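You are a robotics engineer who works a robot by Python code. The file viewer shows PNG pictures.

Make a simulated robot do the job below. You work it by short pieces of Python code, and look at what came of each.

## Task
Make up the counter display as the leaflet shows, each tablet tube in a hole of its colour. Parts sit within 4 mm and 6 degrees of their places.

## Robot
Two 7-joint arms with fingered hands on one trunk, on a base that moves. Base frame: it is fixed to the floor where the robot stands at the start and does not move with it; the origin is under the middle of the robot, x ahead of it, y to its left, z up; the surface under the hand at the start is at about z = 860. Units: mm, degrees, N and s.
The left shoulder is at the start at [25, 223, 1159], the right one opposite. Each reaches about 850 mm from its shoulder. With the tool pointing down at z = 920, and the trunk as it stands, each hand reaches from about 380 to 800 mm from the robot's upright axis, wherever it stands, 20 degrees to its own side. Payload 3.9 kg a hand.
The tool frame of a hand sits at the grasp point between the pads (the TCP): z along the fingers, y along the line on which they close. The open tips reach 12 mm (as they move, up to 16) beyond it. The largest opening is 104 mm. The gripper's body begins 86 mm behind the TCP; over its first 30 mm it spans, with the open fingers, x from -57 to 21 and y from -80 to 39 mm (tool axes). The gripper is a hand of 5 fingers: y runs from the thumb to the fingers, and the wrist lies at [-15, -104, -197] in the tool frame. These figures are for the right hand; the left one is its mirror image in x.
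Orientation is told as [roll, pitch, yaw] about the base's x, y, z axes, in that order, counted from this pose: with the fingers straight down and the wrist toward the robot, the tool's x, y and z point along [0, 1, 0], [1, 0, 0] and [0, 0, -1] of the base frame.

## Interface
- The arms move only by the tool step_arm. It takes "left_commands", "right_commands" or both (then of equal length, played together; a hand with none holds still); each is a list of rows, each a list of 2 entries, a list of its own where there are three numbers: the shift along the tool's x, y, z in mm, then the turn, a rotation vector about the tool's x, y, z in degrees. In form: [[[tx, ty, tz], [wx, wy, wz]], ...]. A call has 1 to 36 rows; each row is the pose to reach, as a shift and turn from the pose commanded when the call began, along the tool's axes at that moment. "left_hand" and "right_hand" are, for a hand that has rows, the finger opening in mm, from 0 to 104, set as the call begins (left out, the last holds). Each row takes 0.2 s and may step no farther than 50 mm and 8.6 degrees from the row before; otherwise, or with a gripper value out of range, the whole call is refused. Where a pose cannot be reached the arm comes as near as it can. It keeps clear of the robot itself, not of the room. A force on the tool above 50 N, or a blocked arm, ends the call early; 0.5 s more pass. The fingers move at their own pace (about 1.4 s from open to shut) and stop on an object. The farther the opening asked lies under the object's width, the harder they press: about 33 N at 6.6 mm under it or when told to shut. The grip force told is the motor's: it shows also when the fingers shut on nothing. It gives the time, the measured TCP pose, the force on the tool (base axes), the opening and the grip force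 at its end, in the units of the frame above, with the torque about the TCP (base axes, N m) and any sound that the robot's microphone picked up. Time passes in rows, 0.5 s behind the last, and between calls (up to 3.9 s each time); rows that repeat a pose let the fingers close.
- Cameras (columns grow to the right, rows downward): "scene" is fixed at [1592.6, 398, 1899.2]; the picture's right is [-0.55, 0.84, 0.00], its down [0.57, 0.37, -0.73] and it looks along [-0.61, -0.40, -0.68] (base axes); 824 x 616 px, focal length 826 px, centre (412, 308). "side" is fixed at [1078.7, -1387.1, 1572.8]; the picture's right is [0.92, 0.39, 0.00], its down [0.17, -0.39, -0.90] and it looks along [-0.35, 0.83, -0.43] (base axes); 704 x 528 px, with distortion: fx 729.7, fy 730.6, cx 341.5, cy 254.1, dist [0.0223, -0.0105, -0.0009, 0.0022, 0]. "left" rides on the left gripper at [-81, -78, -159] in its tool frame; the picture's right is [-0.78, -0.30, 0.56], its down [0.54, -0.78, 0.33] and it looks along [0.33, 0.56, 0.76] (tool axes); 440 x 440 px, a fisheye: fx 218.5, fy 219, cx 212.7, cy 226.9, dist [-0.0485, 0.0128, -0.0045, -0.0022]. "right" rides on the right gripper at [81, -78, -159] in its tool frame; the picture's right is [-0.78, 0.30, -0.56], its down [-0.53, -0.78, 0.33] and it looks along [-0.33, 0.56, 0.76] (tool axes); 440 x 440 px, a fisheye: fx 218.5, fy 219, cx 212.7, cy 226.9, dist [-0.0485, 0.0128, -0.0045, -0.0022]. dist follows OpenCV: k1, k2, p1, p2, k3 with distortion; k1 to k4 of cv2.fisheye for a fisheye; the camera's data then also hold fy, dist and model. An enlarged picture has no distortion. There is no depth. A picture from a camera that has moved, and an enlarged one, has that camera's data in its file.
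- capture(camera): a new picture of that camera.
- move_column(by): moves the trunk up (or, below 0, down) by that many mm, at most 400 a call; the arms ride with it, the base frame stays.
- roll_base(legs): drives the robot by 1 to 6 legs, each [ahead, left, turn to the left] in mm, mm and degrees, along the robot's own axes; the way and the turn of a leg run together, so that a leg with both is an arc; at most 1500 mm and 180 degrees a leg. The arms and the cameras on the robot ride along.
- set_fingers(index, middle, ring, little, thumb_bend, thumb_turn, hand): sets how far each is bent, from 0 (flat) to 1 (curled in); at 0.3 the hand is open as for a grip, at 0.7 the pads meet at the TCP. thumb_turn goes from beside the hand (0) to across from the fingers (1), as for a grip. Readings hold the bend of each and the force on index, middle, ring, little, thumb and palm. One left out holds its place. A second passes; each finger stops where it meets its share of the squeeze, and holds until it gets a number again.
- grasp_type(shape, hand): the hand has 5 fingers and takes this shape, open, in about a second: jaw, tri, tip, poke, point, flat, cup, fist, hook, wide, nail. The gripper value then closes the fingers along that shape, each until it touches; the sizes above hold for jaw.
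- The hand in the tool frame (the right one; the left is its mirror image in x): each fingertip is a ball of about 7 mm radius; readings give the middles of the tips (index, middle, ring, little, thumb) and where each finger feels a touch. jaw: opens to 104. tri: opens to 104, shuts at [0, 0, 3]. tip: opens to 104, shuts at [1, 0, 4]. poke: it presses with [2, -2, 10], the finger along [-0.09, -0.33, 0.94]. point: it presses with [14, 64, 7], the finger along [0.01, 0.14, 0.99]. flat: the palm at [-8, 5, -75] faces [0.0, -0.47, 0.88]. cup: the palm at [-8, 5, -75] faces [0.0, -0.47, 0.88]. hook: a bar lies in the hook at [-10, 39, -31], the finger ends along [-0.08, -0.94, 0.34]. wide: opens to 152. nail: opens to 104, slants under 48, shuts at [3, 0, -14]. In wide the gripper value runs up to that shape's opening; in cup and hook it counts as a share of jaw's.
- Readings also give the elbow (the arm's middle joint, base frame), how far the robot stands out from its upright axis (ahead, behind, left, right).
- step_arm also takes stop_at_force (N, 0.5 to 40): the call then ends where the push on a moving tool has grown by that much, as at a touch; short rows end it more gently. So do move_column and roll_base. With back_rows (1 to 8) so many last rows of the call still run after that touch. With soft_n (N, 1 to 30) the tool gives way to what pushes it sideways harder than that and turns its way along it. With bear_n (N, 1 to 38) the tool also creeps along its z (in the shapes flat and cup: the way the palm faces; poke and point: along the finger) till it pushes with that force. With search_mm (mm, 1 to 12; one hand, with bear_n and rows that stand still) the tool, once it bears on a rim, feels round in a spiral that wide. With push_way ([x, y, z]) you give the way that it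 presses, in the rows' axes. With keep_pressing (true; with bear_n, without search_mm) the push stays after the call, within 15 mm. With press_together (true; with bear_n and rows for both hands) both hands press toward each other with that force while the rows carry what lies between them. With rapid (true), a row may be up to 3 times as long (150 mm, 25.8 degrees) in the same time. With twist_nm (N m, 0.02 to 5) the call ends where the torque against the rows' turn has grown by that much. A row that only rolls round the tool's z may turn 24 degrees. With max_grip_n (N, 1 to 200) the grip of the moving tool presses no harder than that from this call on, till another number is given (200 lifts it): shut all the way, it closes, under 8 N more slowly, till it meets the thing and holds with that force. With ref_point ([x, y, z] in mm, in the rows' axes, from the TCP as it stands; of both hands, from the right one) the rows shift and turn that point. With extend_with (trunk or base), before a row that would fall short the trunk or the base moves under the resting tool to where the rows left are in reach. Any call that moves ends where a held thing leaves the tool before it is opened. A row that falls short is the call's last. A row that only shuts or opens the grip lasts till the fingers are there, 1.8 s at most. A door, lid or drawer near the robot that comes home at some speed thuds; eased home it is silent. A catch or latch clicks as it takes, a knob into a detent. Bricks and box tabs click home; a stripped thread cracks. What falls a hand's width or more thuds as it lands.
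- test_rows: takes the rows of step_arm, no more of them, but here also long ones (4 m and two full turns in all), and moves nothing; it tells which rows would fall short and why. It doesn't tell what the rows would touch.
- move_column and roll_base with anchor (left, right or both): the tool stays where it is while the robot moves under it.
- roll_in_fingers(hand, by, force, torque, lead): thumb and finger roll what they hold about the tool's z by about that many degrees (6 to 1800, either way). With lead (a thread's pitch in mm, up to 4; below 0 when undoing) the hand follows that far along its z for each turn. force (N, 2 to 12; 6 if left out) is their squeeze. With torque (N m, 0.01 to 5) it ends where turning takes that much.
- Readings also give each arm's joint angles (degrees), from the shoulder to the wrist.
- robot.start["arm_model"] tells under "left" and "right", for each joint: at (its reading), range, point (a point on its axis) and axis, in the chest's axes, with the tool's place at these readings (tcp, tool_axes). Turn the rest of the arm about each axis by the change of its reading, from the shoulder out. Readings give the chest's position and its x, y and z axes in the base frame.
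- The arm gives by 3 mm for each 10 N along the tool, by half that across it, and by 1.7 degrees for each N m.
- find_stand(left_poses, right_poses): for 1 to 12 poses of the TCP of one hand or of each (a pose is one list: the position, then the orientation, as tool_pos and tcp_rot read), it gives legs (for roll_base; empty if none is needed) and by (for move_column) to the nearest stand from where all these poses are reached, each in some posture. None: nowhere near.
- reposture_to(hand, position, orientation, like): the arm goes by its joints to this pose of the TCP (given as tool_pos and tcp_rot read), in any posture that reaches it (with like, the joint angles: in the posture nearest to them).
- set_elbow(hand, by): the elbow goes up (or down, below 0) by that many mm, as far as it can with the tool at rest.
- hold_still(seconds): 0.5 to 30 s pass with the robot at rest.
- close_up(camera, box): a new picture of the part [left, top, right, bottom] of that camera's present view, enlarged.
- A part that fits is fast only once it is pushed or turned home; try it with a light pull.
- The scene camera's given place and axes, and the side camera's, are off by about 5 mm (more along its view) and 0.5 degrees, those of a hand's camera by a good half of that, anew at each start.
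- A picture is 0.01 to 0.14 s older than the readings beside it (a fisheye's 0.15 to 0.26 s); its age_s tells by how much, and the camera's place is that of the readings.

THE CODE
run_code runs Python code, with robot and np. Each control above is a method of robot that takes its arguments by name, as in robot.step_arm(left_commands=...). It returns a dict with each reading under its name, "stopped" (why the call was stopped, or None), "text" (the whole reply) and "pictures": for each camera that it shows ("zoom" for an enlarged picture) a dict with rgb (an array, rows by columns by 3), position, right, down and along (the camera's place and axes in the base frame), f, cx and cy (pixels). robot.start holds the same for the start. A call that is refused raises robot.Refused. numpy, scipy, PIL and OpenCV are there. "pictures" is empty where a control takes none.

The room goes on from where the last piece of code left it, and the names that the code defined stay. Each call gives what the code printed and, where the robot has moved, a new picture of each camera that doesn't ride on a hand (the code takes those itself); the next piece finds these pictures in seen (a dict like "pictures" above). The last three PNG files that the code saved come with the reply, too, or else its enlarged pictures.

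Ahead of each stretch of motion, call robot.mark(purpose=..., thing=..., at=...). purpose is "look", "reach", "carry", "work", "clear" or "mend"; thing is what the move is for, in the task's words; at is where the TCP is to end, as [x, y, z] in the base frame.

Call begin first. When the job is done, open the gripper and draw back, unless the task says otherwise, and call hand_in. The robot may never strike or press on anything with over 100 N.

Request:
begin()

```text
The code runs in /workdir/runs/start0.
time: 0.0
left_tool_pos: [434.7, 51.8, 1165.9]
left_tcp_rot: [0.1, 0.1, 0.2]
left_wrist_force: [0.1, -0.6, -0.5]
left_ft_torque: [0.01, 0.02, 0.0]
left_width: 103.2
left_finger_force: 0.1
left_shape: jaw
left_bend: [0.3, 0.3, 0.3, 0.3, 0.3, 0.97]
left_finger forces: [0.1, 0.0, 0.0, 0.0, 0.0, 0.0]
left_fingertips: [[-6.5, 57.9, 3.4], [11.8, 59.1, 3.9], [28.6, 59.2, 0.0], [42.9, 56.8, -19.1], [-0.4, -58.2, 2.5]]
left_joint angles: [105.9, 24.4, -64.8, 109.2, 73.1, -110.2, 76.9]
left_elbow: [320.7, 340.3, 1234.9]
right_tool_pos: [473.2, -303.2, 1106.3]
right_tcp_rot: [0.2, 0.1, 0.1]
right_wrist_force: [0.5, 0.0, -0.2]
right_ft_torque: [0.0, -0.01, -0.01]
right_width: 103.8
right_finger_force: 0.0
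right_shape: jaw
right_bend: [0.3, 0.3, 0.3, 0.3, 0.3, 0.97]
right_finger forces: [0.0, 0.1, 0.0, 0.0, 0.0, 0.0]
right_fingertips: [[5.6, 57.7, 3.1], [-10.8, 58.6, 4.3], [-28.1, 58.3, 0.3], [-42.8, 57.3, -18.7], [-0.4, -58.9, 1.9]]
right_joint angles: [75.1, 57.5, -37.4, 112.3, -113.5, 101.7, -140.5]
right_elbow: [205.7, -492.0, 1114.0]
trunk travel left (down, up): [-275.0, 116.0]
robot x, y, heading: [1.0, 0.6, -0.1]
stands out: [549.0, 381.0, 411.0, 574.0]
chest position: [-13.2, -1.4, 1159.1]
chest axes: [[0.9987, 0.0001, -0.0516], [0.0, 1.0, 0.0011], [0.0516, -0.0011, 0.9987]]
at 0 s; pictures: scene, side
```

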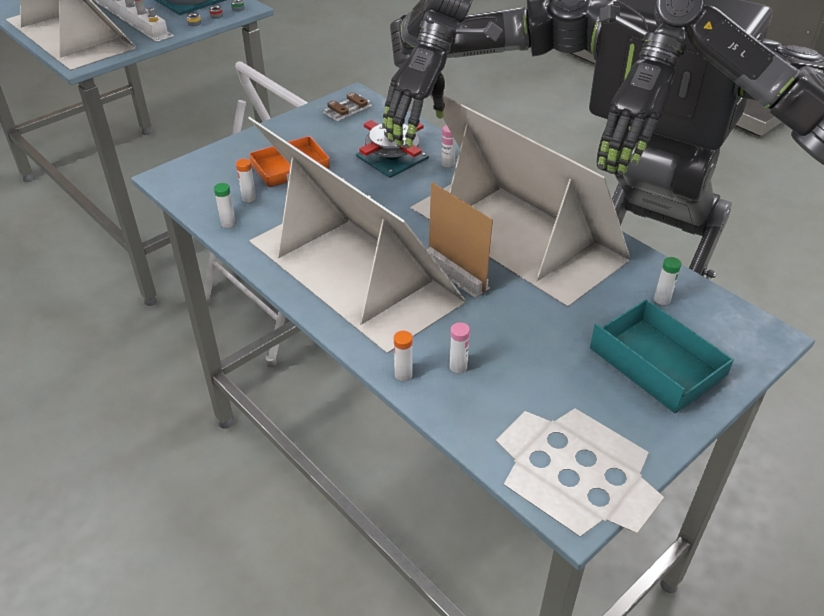

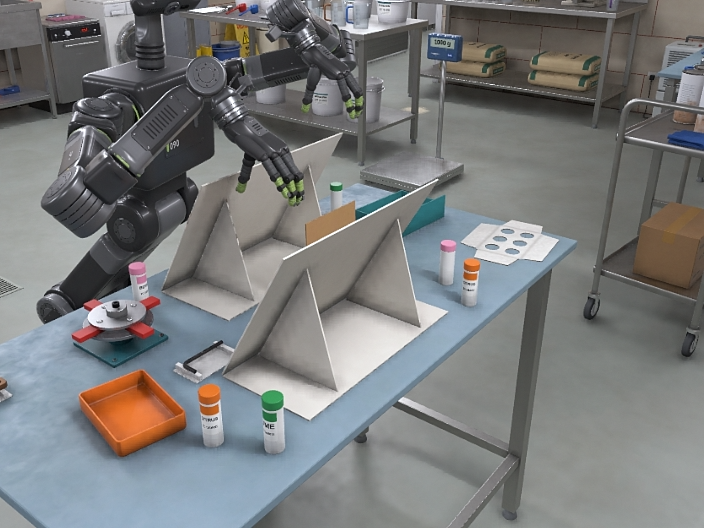

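```python
from PIL import Image
import numpy as np, cv2, json
print({k:(v if k not in('pictures','text') else '...') for k,v in robot.start.items()})
P={}
for c in ['left','right']:
    r=robot.capture(camera=c)
    p=r['pictures'][c]; P[c]=p
    print({k:v for k,v in p.items() if k!='rgb'})
    Image.fromarray(p['rgb']).resize((880,880),Image.LANCZOS).save(f'{c}0.png')
```

```text
{'stopped': None, 'text': '...', 'time': 0.0, 'left_tool_pos': [434.7, 51.8, 1165.9], 'left_tcp_rot': [0.1, 0.1, 0.2], 'left_wrist_force': [0.1, -0.6, -0.5], 'left_ft_torque': [0.01, 0.02, 0.0], 'left_width': 103.2, 'left_finger_force': 0.1, 'left_shape': 'jaw', 'left_bend': [0.3, 0.3, 0.3, 0.3, 0.3, 0.97], 'left_finger forces': [0.1, 0.0, 0.0, 0.0, 0.0, 0.0], 'left_fingertips': [[-6.5, 57.9, 3.4], [11.8, 59.1, 3.9], [28.6, 59.2, 0.0], [42.9, 56.8, -19.1], [-0.4, -58.2, 2.5]], 'left_joint angles': [105.9, 24.4, -64.8, 109.2, 73.1, -110.2, 76.9], 'left_elbow': [320.7, 340.3, 1234.9], 'right_tool_pos': [473.2, -303.2, 1106.3], 'right_tcp_rot': [0.2, 0.1, 0.1], 'right_wrist_force': [0.5, 0.0, -0.2], 'right_ft_torque': [0.0, -0.01, -0.01], 'right_width': 103.8, 'right_finger_force': 0.0, 'right_shape': 'jaw', 'right_bend': [0.3, 0.3, 0.3, 0.3, 0.3, 0.97], 'right_finger forces': [0.0, 0.1, 0.0, 0.0, 0.0, 0.0], 'right_fingertips': [[5.6, 57.7, 3.1], [-10.8, 58.6, 4.3], [-28.1, 58.3, 0.3], [-42.8, 57.3, -18.7], [-0.4, -58.9, 1.9]], 'right_joint angles': [75.1, 57.5, -37.4, 112.3, -113.5, 101.7, -140.5], 'right_elbow': [205.7, -492.0, 1114.0], 'trunk travel left (down, up)': [-275.0, 116.0], 'robot x, y, heading': [1.0, 0.6, -0.1], 'stands out': [549.0, 381.0, 411.0, 574.0], 'chest position': [-13.2, -1.4, 1159.1], 'chest axes': [[0.9987, 0.0001, -0.0516], [0.0, 1.0, 0.0011], [0.0516, -0.0011, 0.9987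]], 'pictures': '...', 'arm_model': {'left': {'at': [105.86, 24.4, -64.85, 109.16, 73.12, -110.17, 76.95], 'range': [[-66.0, 170.0], [-23.0, 147.0], [-147.0, 147.0], [2.0, 144.0], [-164.0, 164.0], [-115.0, 115.0], [-172.0, 172.0]], 'point': [[38.5, 154.9, 0.4], [38.5, 224.4, 0.3], [124.6, 265.0, 24.8], [330.3, 343.3, 92.3], [342.8, 257.3, 139.3], [330.8, 69.4, 221.9], [366.2, 69.3, 179.8]], 'axis': [[-0.0001, -1.0, 0.0011], [-0.2745, 0.0011, 0.9616], [-0.8758, -0.4133, -0.2495], [0.4172, -0.388, -0.8218], [0.058, 0.9138, -0.402], [-0.7467, -0.2276, -0.625], [-0.642, 0.0008, 0.7667]], 'slides': [False, False, False, False, False, False, False], 'tcp': [445.3, 54.1, 30.3], 'tool_axes': [[-0.0009, 1.0, -0.0017], [0.9987, 0.0009, 0.0513], [0.0513, -0.0017, -0.9987]]}, 'right': {'at': [75.13, 57.51, -37.37, 112.34, -113.5, 101.73, -140.51], 'range': [[-66.0, 170.0], [-23.0, 147.0], [-147.0, 147.0], [2.0, 144.0], [-164.0, 164.0], [-115.0, 115.0], [-172.0, 172.0]], 'point': [[38.5, -152.2, 0.7], [38.5, -221.7, 0.8], [89.5, -304.6, -12.6], [222.5, -491.6, -31.0], [280.8, -444.4, 33.3], [373.0, -316.3, 165.2], [408.3, -316.4, 123.1]], 'axis': [[-0.0001, -1.0, 0.0011], [-0.2553, -0.0011, -0.9669], [0.5193, -0.8437, -0.1362], [-0.4932, -0.426, 0.7584], [0.4481, 0.6229, 0.6413], [-0.4871, 0.7716, -0.409], [0.6428, -0.0002, -0.766]], 'slides': [False, False, False, False, False, False, False], 'tcp': [487.6, -301.4, -26.3], 'tool_axes': [[0.0, 1.0, -0.0003], [0.9986, 0.0, 0.0524], [0.0524, -0.0003, -0.9986]]}}}
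{'position': array([ 357.4,  -30.3, 1326.3]), 'right': array([-0.2957, -0.7757, -0.5576]), 'down': array([-0.7777,  0.5344, -0.3309]), 'along': array([ 0.5546,  0.3358, -0.7613]), 'f': 218.5, 'cx': 212.7, 'cy': 226.9, 'fy': 219.0, 'dist': array([-0.0485,  0.0128, -0.0045, -0.0022]), 'model': 'fisheye', 'age_s': 0.163}
{'position': array([ 395.2, -223.3, 1267.3]), 'right': array([ 0.2966, -0.7775,  0.5544]), 'down': array([-0.7761, -0.5346, -0.3346]), 'along': array([ 0.5565, -0.331 , -0.7621]), 'f': 218.5, 'cx': 212.7, 'cy': 226.9, 'fy': 219.0, 'dist': array([-0.0485,  0.0128, -0.0045, -0.0022]), 'model': 'fisheye', 'age_s': 0.229}
at 0 s; pictures: left0.png, right0.png
```

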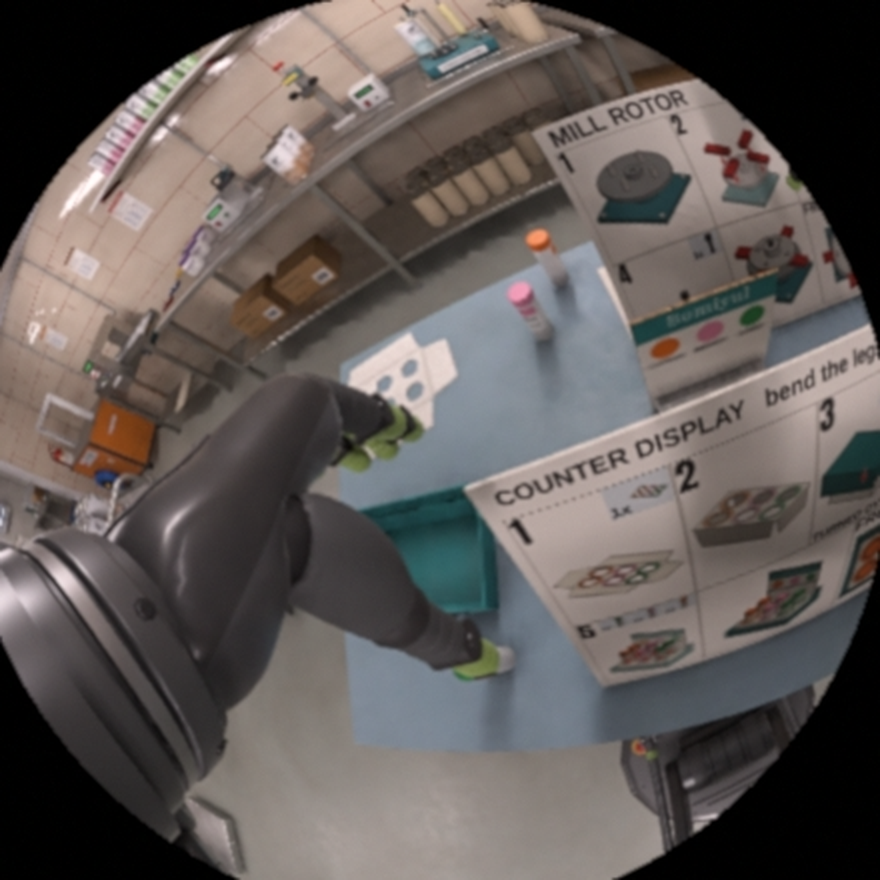

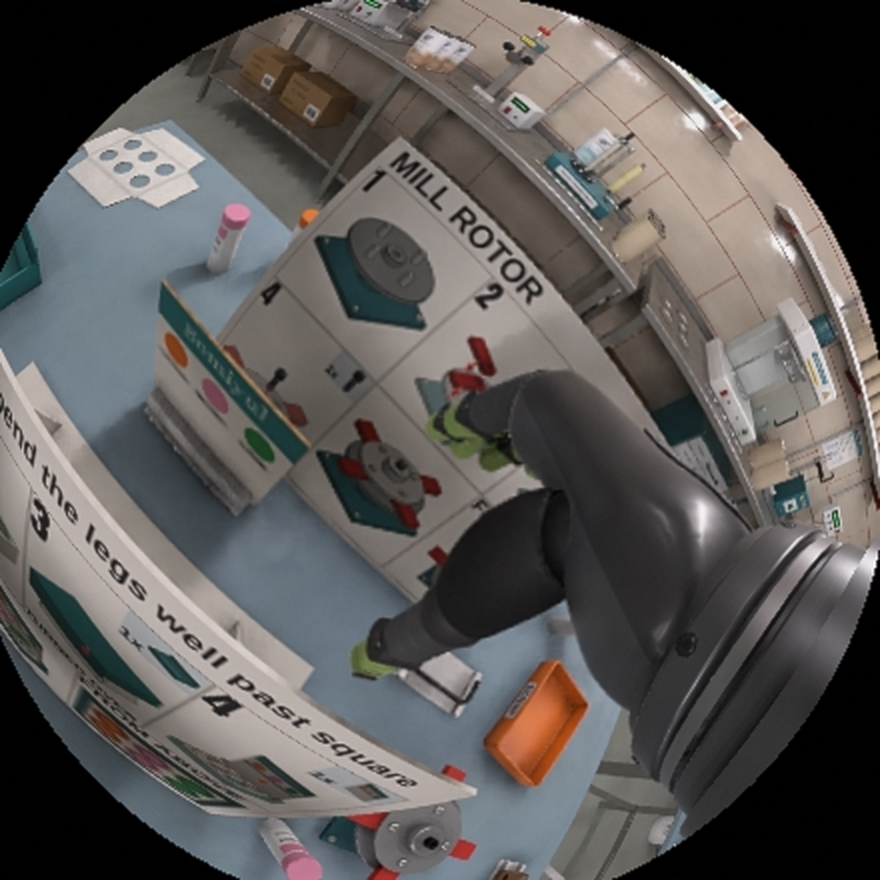

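```python
def zoom(cam,box,name,scale=None):
    r=robot.close_up(camera=cam,box=box)
    p=r['pictures']['zoom']
    im=Image.fromarray(p['rgb'])
    if scale: im=im.resize((int(im.width*scale),int(im.height*scale)),Image.LANCZOS)
    im.save(name+'.png')
    print(name,p['rgb'].shape,{k:v for k,v in p.items() if k!='rgb'})
    return p
z1=zoom('left',[225,150,440,360],'z1')
z2=zoom('left',[240,220,350,340],'z2')
z3=zoom('left',[330,180,440,330],'z3')
```

```text
z1 (440, 440, 3) {'position': array([ 357.4,  -30.3, 1326.3]), 'right': array([-0.2957, -0.7757, -0.5576]), 'down': array([-0.7777,  0.5344, -0.3309]), 'along': array([ 0.5546,  0.3358, -0.7613]), 'f': 102.6, 'cx': 219.8, 'cy': 219.8, 'age_s': 0.163}
z2 (440, 440, 3) {'position': array([ 357.4,  -30.3, 1326.3]), 'right': array([-0.2957, -0.7757, -0.5576]), 'down': array([-0.7777,  0.5344, -0.3309]), 'along': array([ 0.5546,  0.3358, -0.7613]), 'f': 591.6, 'cx': -71.6, 'cy': 21.9, 'age_s': 0.163}
z3 (440, 440, 3) {'position': array([ 357.4,  -30.3, 1326.3]), 'right': array([-0.2957, -0.7757, -0.5576]), 'down': array([-0.7777,  0.5344, -0.3309]), 'along': array([ 0.5546,  0.3358, -0.7613]), 'f': 102.6, 'cx': 219.8, 'cy': 219.8, 'age_s': 0.163}
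at 0 s; pictures: z1.png, z2.png, z3.png
```

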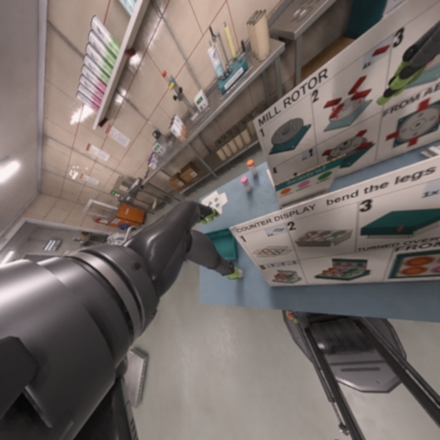

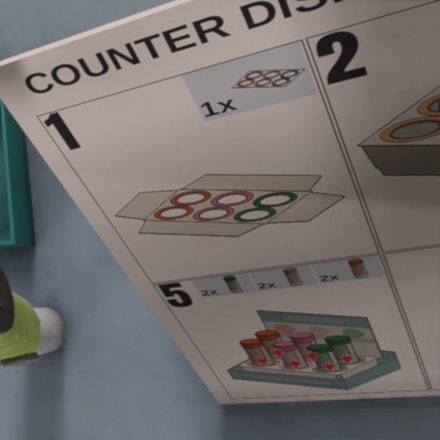

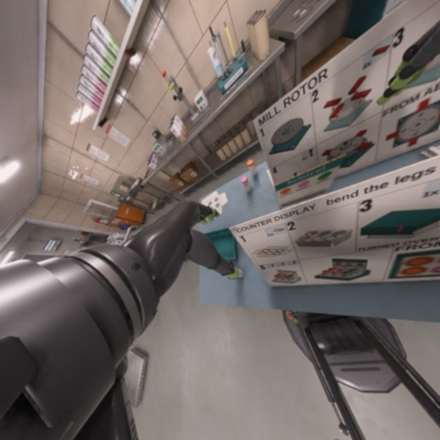

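```python
z1=zoom('left',[330,220,400,290],'z1',2)
z2=zoom('left',[355,260,415,330],'z2',2)
z3=zoom('left',[385,195,435,265],'z3',2)
```

```text
z1 (440, 440, 3) {'position': array([ 357.4,  -30.3, 1326.3]), 'right': array([-0.2957, -0.7757, -0.5576]), 'down': array([-0.7777,  0.5344, -0.3309]), 'along': array([ 0.5546,  0.3358, -0.7613]), 'f': 637.0, 'cx': -385.8, 'cy': 95.3, 'age_s': 0.163}
z2 (440, 440, 3) {'position': array([ 357.4,  -30.3, 1326.3]), 'right': array([-0.2957, -0.7757, -0.5576]), 'down': array([-0.7777,  0.5344, -0.3309]), 'along': array([ 0.5546,  0.3358, -0.7613]), 'f': 467.4, 'cx': -370.2, 'cy': -29.2, 'age_s': 0.163}
z3 (440, 440, 3) {'position': array([ 357.4,  -30.3, 1326.3]), 'right': array([-0.2957, -0.7757, -0.5576]), 'down': array([-0.7777,  0.5344, -0.3309]), 'along': array([ 0.5546,  0.3358, -0.7613]), 'f': 532.3, 'cx': -561.0, 'cy': 205.2, 'age_s': 0.163}
at 0 s; pictures: z1.png, z2.png, z3.png
```

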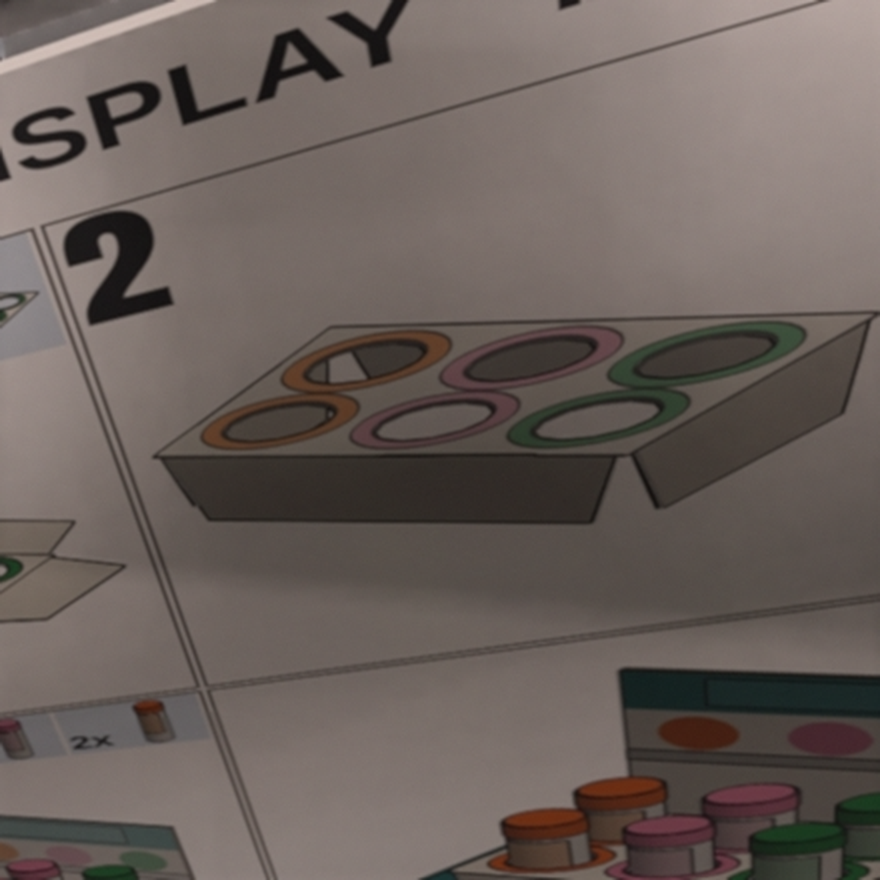

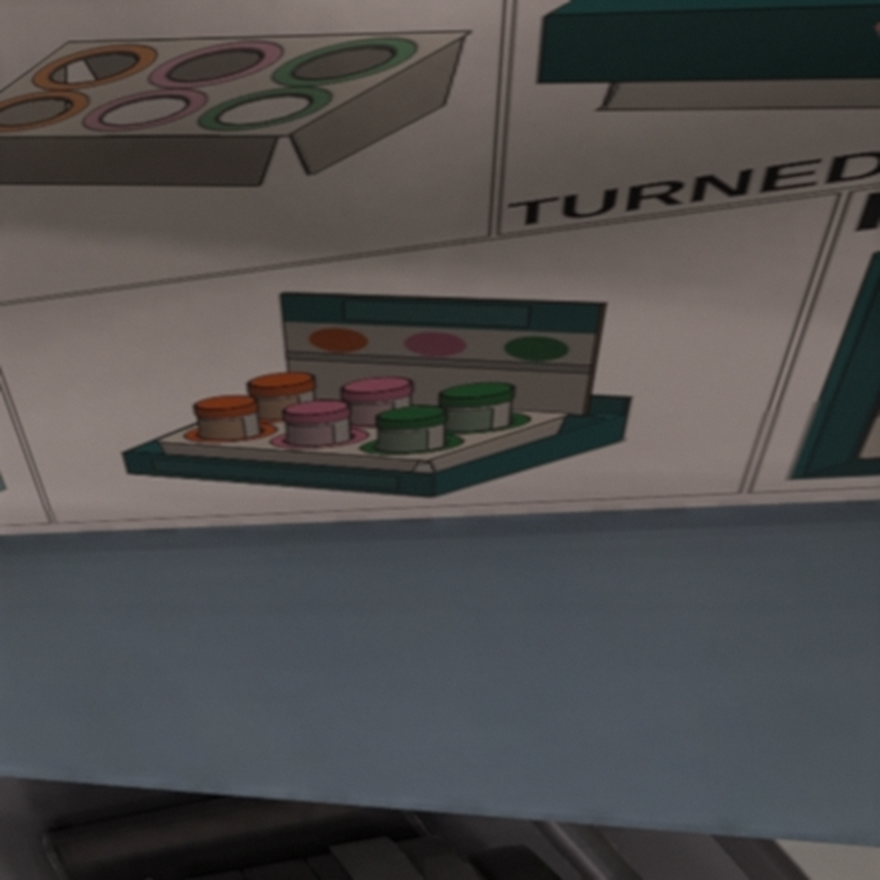

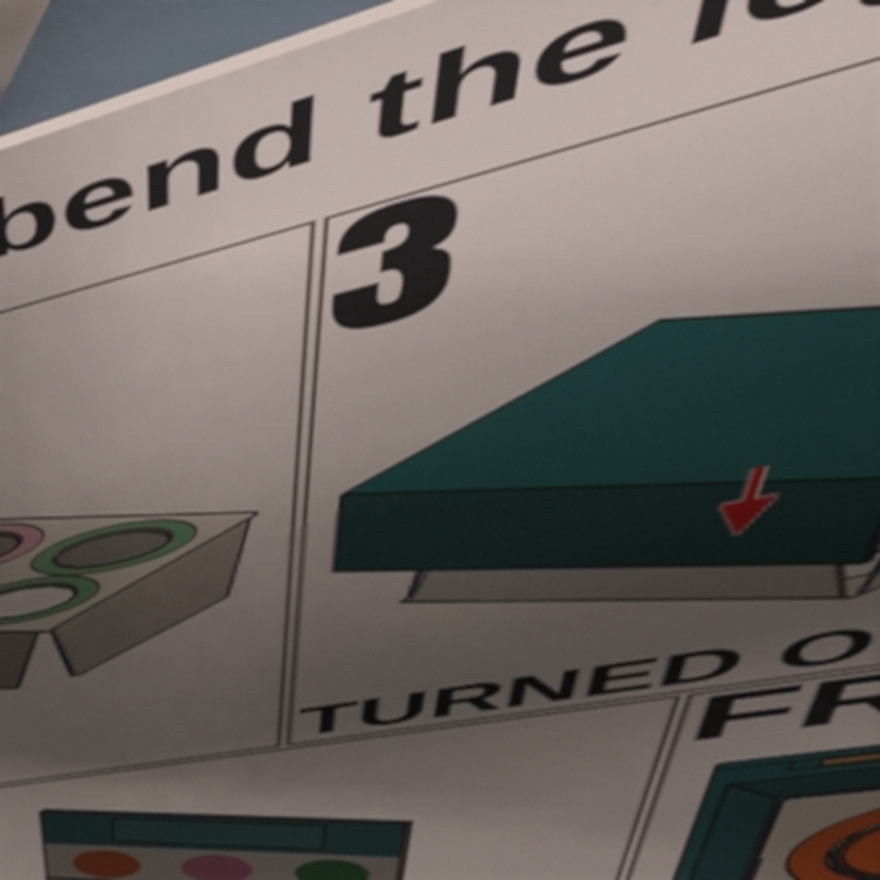

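```python
from scipy.spatial.transform import Rotation as Rot
def camR(p):
    return np.stack([np.array(p['right'],float),np.array(p['down'],float),np.array(p['along'],float)],1)
def proj(p,X):
    X=np.atleast_2d(np.array(X,float))
    Xc=(X-np.array(p['position']))@camR(p)
    f=p['f'];fy=p.get('fy',f)
    K=np.array([[f,0,p['cx']],[0,fy,p['cy']],[0,0,1.]])
    if p.get('model')=='fisheye':
        r=np.hypot(Xc[:,0],Xc[:,1]); th=np.arctan2(r,Xc[:,2]); k=p['dist']
        td=th*(1+k[0]*th**2+k[1]*th**4+k[2]*th**6+k[3]*th**8)
        s=td/np.maximum(r,1e-9)
        return np.stack([f*Xc[:,0]*s+p['cx'],fy*Xc[:,1]*s+p['cy']],1)
    x=Xc[:,0]/Xc[:,2];y=Xc[:,1]/Xc[:,2]
    if p.get('dist') is not None:
        k1,k2,p1,p2,k3=p['dist'];r2=x*x+y*y;rad=1+k1*r2+k2*r2**2+k3*r2**3
        x,y=x*rad+2*p1*x*y+p2*(r2+2*x*x), y*rad+p1*(r2+2*y*y)+2*p2*x*y
    return np.stack([f*x+p['cx'],fy*y+p['cy']],1)
def ray(p,uv):
    f=p['f'];fy=p.get('fy',f)
    x=(uv[0]-p['cx'])/f;y=(uv[1]-p['cy'])/fy
    if p.get('model')=='fisheye':
        td=np.hypot(x,y);k=p['dist'];th=td
        for _ in range(30):
            th=td/(1+k[0]*th**2+k[1]*th**4+k[2]*th**6+k[3]*th**8)
        d=np.array([np.sin(th)*x/max(td,1e-9),np.sin(th)*y/max(td,1e-9),np.cos(th)])
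    else:
        if p.get('dist') is not None:
            K=np.array([[f,0,p['cx']],[0,fy,p['cy']],[0,0,1.]])
            x,y=cv2.undistortPoints(np.array([[uv]],float),K,np.array(p['dist'],float))[0,0]
        d=np.array([x,y,1.])
    d=camR(p)@d
    return np.array(p['position'],float),d/np.linalg.norm(d)
def onz(p,uv,z):
    o,d=ray(p,uv);return o+d*(z-o[2])/d[2]
def tri(*obs):
    A=np.zeros((3,3));b=np.zeros(3);rs=[]
    for p,uv in obs:
        o,d=ray(p,uv);M=np.eye(3)-np.outer(d,d);A+=M;b+=M@o;rs.append((o,d))
    X=np.linalg.solve(A,b)
    return X,[round(float(np.linalg.norm(np.cross(X-o,d))),1) for o,d in rs]
np.set_printoptions(precision=1,suppress=True)
S0=robot.start['pictures']['scene'];D0=robot.start['pictures']['side']
print({k:v for k,v in S0.items() if k!='rgb'});print({k:v for k,v in D0.items() if k!='rgb'})
zs1=zoom('scene',[570,240,760,430],'zs1')
zs2=zoom('scene',[485,385,675,545],'zs2')
zs3=zoom('scene',[370,160,530,390],'zs3')
```

```text
{'position': array([1592.6,  398. , 1899.2]), 'right': array([-0.5,  0.8,  0. ]), 'down': array([ 0.6,  0.4, -0.7]), 'along': array([-0.6, -0.4, -0.7]), 'f': 826.3, 'cx': 412.0, 'cy': 308.0, 'age_s': 0.062}
{'position': array([ 1078.7, -1387.1,  1572.8]), 'right': array([0.9, 0.4, 0. ]), 'down': array([ 0.2, -0.4, -0.9]), 'along': array([-0.4,  0.8, -0.4]), 'f': 729.7, 'cx': 341.5, 'cy': 254.1, 'fy': 730.6, 'dist': array([ 0., -0., -0.,  0.,  0.]), 'model': 'radial', 'age_s': 0.077}
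zs1 (616, 824, 3) {'position': array([1592.6,  398. , 1899.2]), 'right': array([-0.5,  0.8,  0. ]), 'down': array([ 0.6,  0.4, -0.7]), 'along': array([-0.6, -0.4, -0.7]), 'f': 2678.8, 'cx': -408.3, 'cy': 220.5, 'age_s': 0.062}
zs2 (616, 824, 3) {'position': array([1592.6,  398. , 1899.2]), 'right': array([-0.5,  0.8,  0. ]), 'down': array([ 0.6,  0.4, -0.7]), 'along': array([-0.6, -0.4, -0.7]), 'f': 3181.1, 'cx': -234.8, 'cy': -296.5, 'age_s': 0.062}
zs3 (616, 824, 3) {'position': array([1592.6,  398. , 1899.2]), 'right': array([-0.5,  0.8,  0. ]), 'down': array([ 0.6,  0.4, -0.7]), 'along': array([-0.6, -0.4, -0.7]), 'f': 2212.9, 'cx': 310.2, 'cy': 396.4, 'age_s': 0.062}
at 0 s; pictures: zs1.png, zs2.png, zs3.png
```

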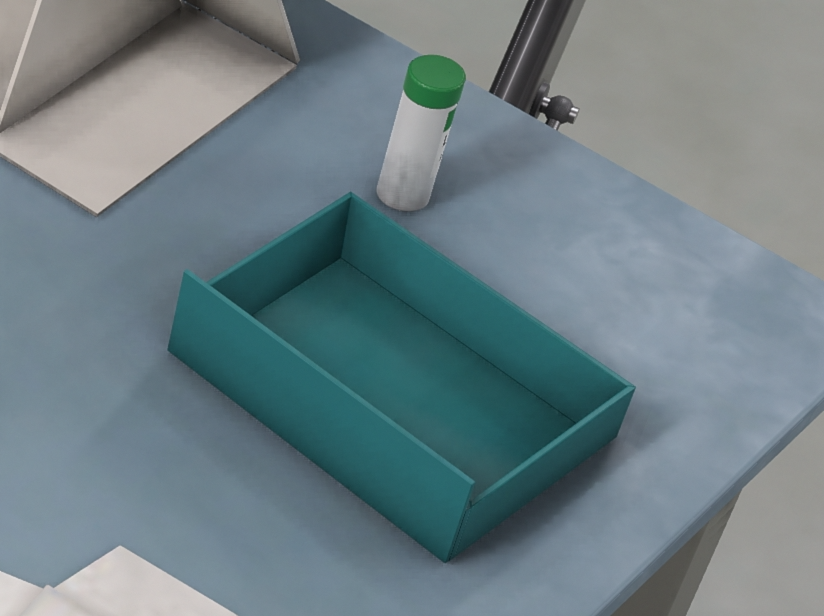

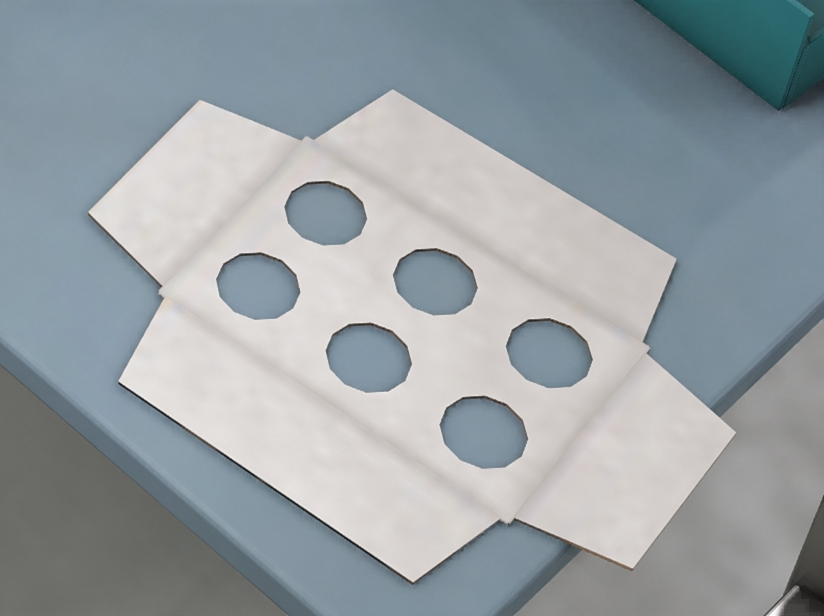

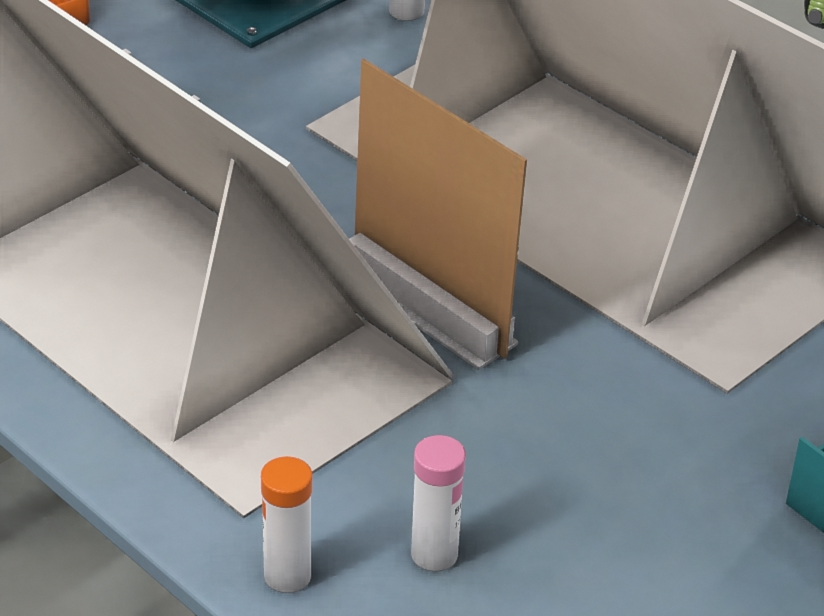

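```python
L0=P['left'];R0=P['right']
TL,e=tri((L0,(467/2,487/2)),(S0,(604,173)),(D0,(340,135)));print(TL,e)
TR,e=tri((R0,(475/2,797/2)),(S0,(445,97)),(D0,(201,186)));print(TR,e)
BL,e=tri((L0,(605/2,686/2)),(S0,(630,259)));print(BL,e)
BR,e=tri((R0,(215/2,815/2)),(D0,(160,289)));print(BR,e)
z1=zoom('right',[70,335,200,410],'z1',2)
z2=zoom('right',[20,330,110,410],'z2',2)
z3=zoom('left',[412,235,438,300],'z3',2)
```

```text
[ 467.    36.4 1133.2] [3.5, 8.4, 8.9]
[ 364.5 -345.3 1125.9] [12.4, 11.7, 3.8]
[324.1  72.5 879.8] [1.5, 1.5]
[ 227.9 -326.8  876.1] [2.3, 2.3]
z1 (440, 440, 3) {'position': array([ 395.2, -223.3, 1267.3]), 'right': array([ 0.3, -0.8,  0.6]), 'down': array([-0.8, -0.5, -0.3]), 'along': array([ 0.6, -0.3, -0.8]), 'f': 211.5, 'cx': 453.4, 'cy': -13.7, 'age_s': 0.229}
z2 (440, 440, 3) {'position': array([ 395.2, -223.3, 1267.3]), 'right': array([ 0.3, -0.8,  0.6]), 'down': array([-0.8, -0.5, -0.3]), 'along': array([ 0.6, -0.3, -0.8]), 'f': 279.4, 'cx': 599.0, 'cy': -159.4, 'age_s': 0.229}
z3 (440, 440, 3) {'position': array([ 357.4,  -30.3, 1326.3]), 'right': array([-0.3, -0.8, -0.6]), 'down': array([-0.8,  0.5, -0.3]), 'along': array([ 0.6,  0.3, -0.8]), 'f': 210.7, 'cx': -12.1, 'cy': -12.1, 'age_s': 0.163}
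at 0 s; pictures: z1.png, z2.png, z3.png
```

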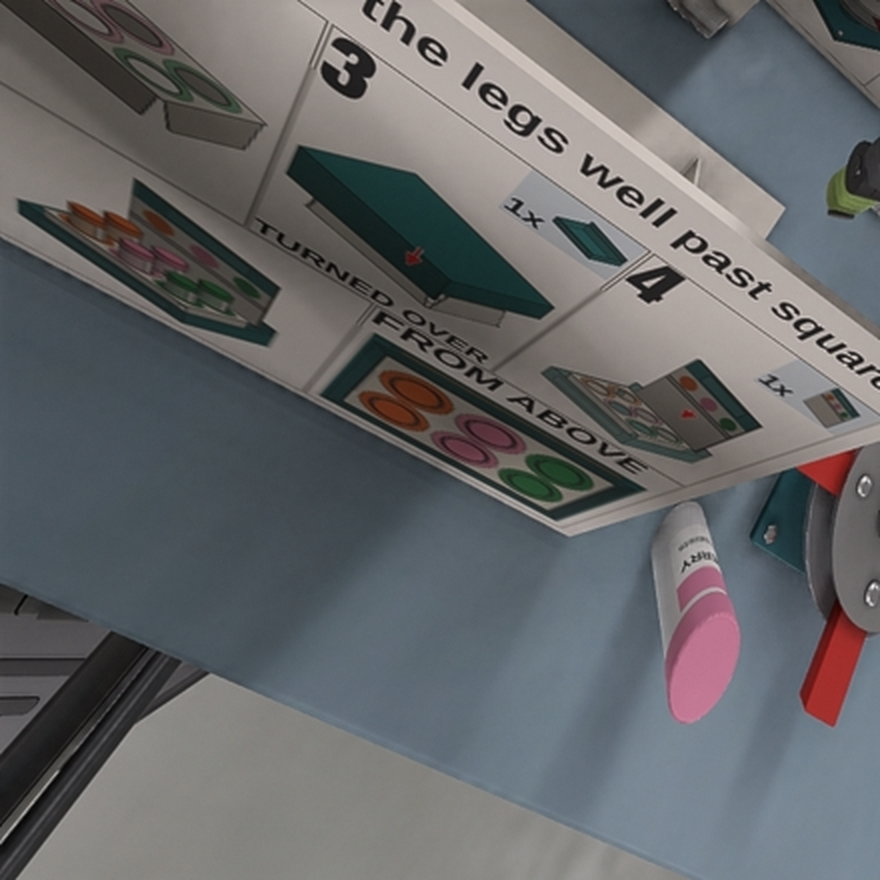

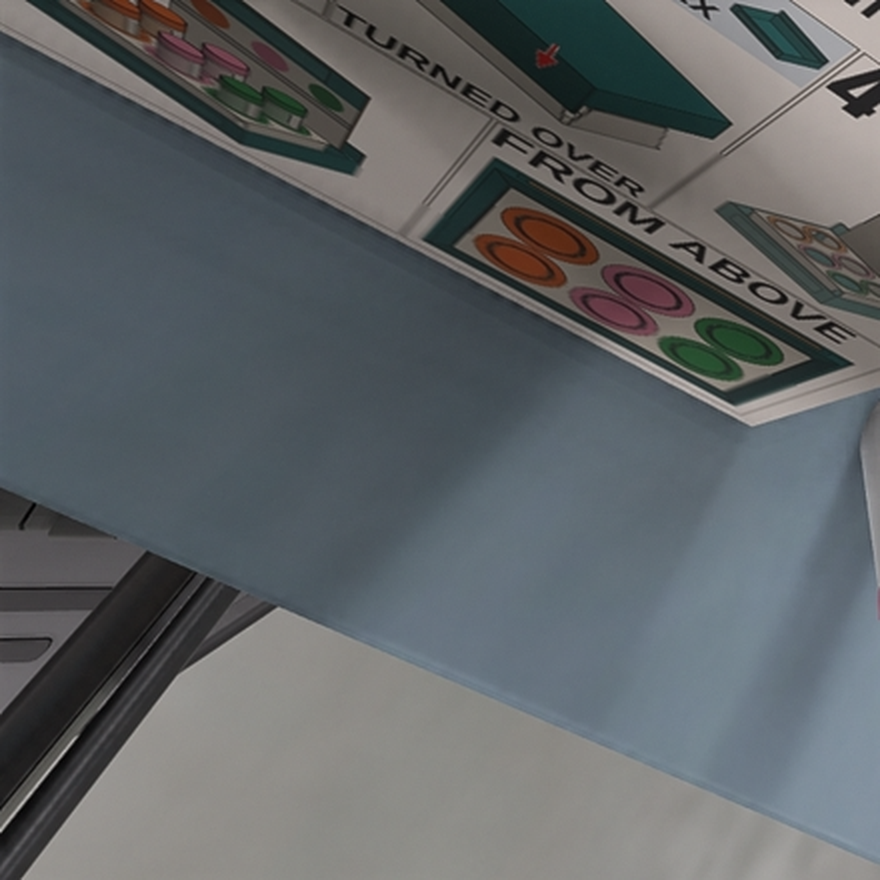

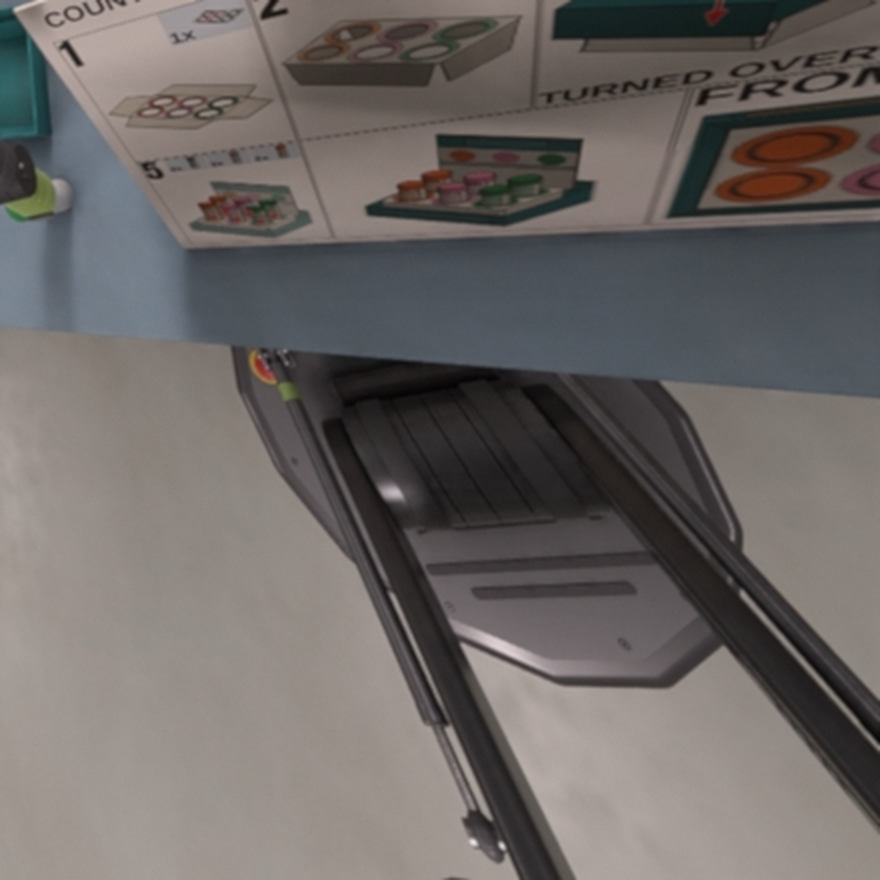

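```python
def warp(p,O,U,V,w,h):
    # pixel (i,j) -> O+U*i+V*j
    ii,jj=np.meshgrid(np.arange(w),np.arange(h))
    X=np.array(O)[None]+ii.reshape(-1,1)*np.array(U)[None]+jj.reshape(-1,1)*np.array(V)[None]
    uv=proj(p,X).astype(np.float32)
    front=((X-p['position'])@np.array(p['along']))>(-1e9 if p.get('model')=='fisheye' else 0)
    uv[~front]=-10
    return cv2.remap(p['rgb'],uv[:,0].reshape(h,w)-0.5,uv[:,1].reshape(h,w)-0.5,cv2.INTER_CUBIC)
def mosaic(cam,base,O,U,V,w,h,t=200):
    out=np.zeros((h,w,3),np.uint8);H,W=base['rgb'].shape[:2]
    for j in range(0,h,t):
        for i in range(0,w,t):
            ww=min(t,w-i);hh=min(t,h-j);o=O+U*i+V*j
            c=proj(base,[o,o+U*ww,o+V*hh,o+U*ww+V*hh])
            b=[max(0,int(c[:,0].min()-2)),max(0,int(c[:,1].min()-2)),min(W,int(c[:,0].max()+3)),min(H,int(c[:,1].max()+3))]
            if b[2]-b[0]<4 or b[3]-b[1]<4: continue
            try: z=robot.close_up(camera=cam,box=b)['pictures']['zoom']
            except Exception as ex: print(ex);continue
            out[j:j+hh,i:i+ww]=warp(z,o,U,V,ww,hh)
    return out
u=(BR-BL);u/=np.linalg.norm(u);v=(BL-TL);v-=u*(v@u);v/=np.linalg.norm(v)
s=0.3
m1=mosaic('left',L0,TL-u*10-v*10,u*s,v*s,1400,1050,175)
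m2=mosaic('right',R0,TL-u*10-v*10,u*s,v*s,1500,1050,175)
def gam(m,g=0.7): return (255*(m/255.)**g).astype(np.uint8)
Image.fromarray(gam(m1)).save('m1.png');Image.fromarray(gam(m2)).save('m2.png')
```

```text
at 0 s; pictures: m1.png, m2.png
```

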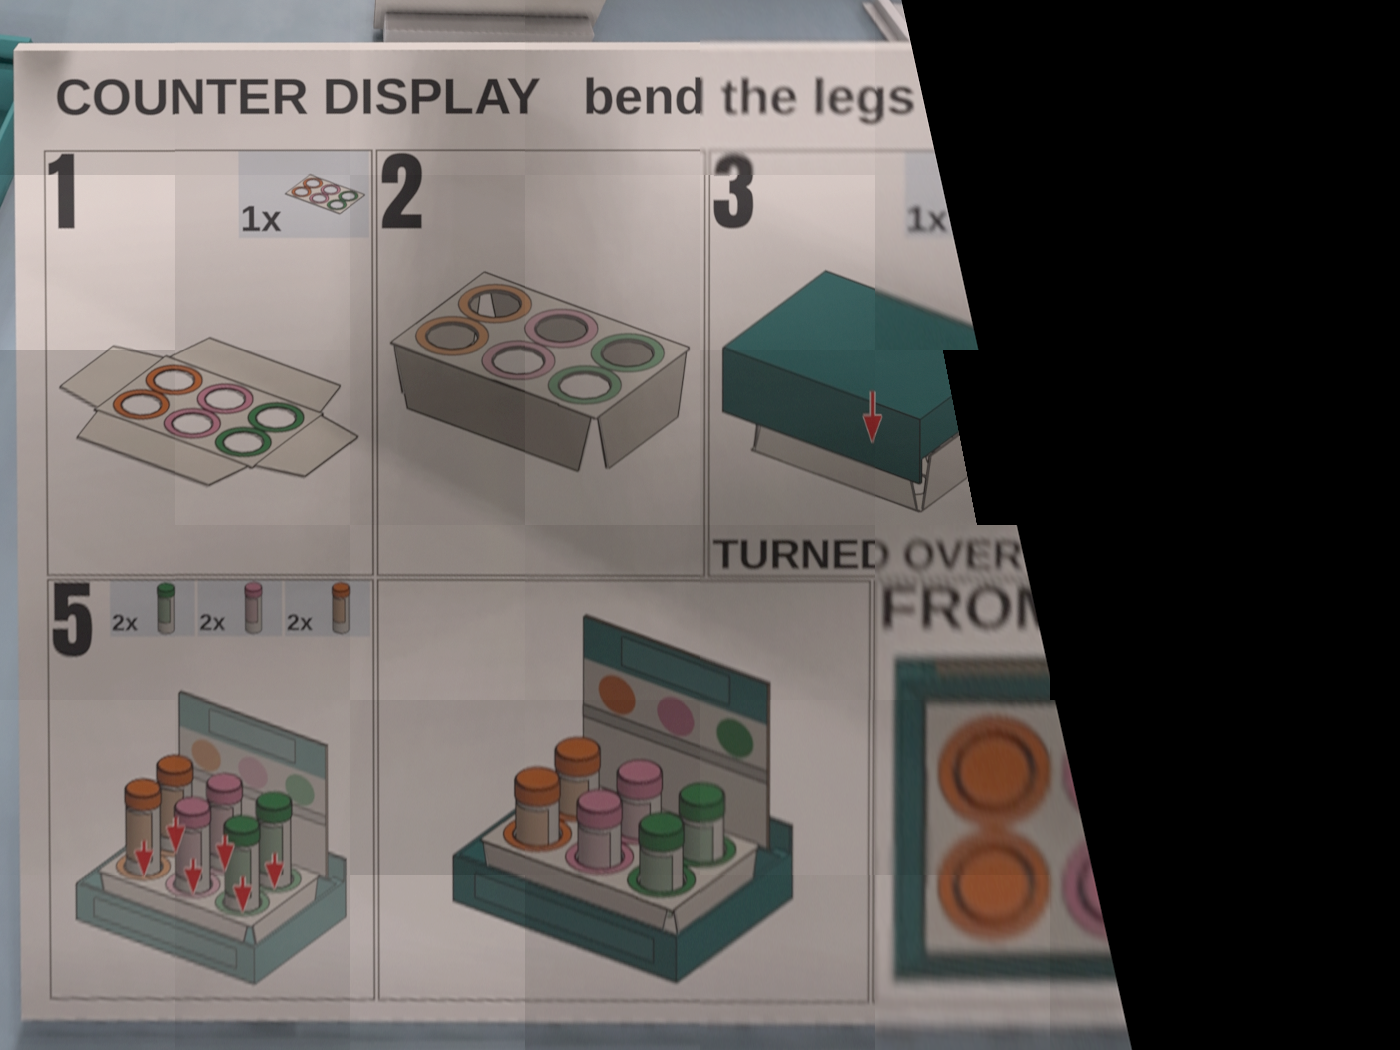

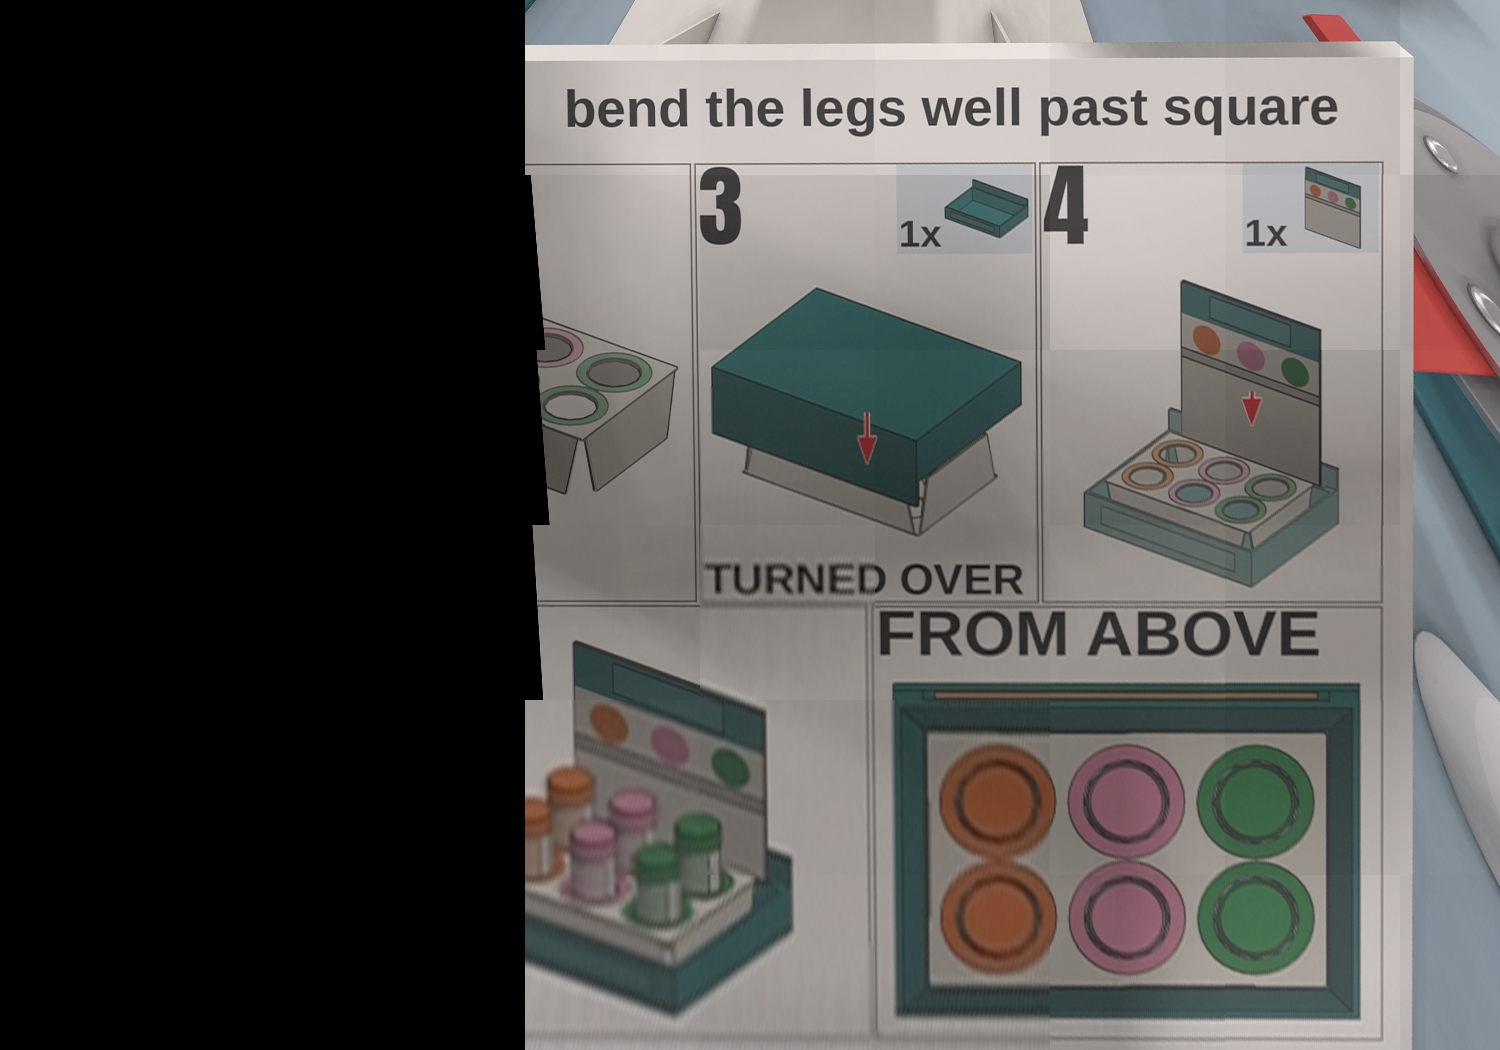

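```python
zd1=zoom('side',[450,205,585,275],'zd1')
zd2=zoom('side',[300,170,460,250],'zd2')
zr1=zoom('right',[30,55,110,110],'zr1',2)
```

```text
zd1 (525, 704, 3) {'position': array([ 1078.7, -1387.1,  1572.8]), 'right': array([0.9, 0.4, 0. ]), 'down': array([ 0.2, -0.4, -0.9]), 'along': array([-0.4,  0.8, -0.4]), 'f': 3829.4, 'cx': -568.4, 'cy': 335.9, 'age_s': 0.077}
zd2 (525, 704, 3) {'position': array([ 1078.7, -1387.1,  1572.8]), 'right': array([0.9, 0.4, 0. ]), 'down': array([ 0.2, -0.4, -0.9]), 'along': array([-0.4,  0.8, -0.4]), 'f': 3214.0, 'cx': 182.8, 'cy': 456.1, 'age_s': 0.077}
zr1 (440, 440, 3) {'position': array([ 395.2, -223.3, 1267.3]), 'right': array([ 0.3, -0.8,  0.6]), 'down': array([-0.8, -0.5, -0.3]), 'along': array([ 0.6, -0.3, -0.8]), 'f': 282.9, 'cx': 606.5, 'cy': 606.5, 'age_s': 0.229}
at 0 s; pictures: zd1.png, zd2.png, zr1.png
```

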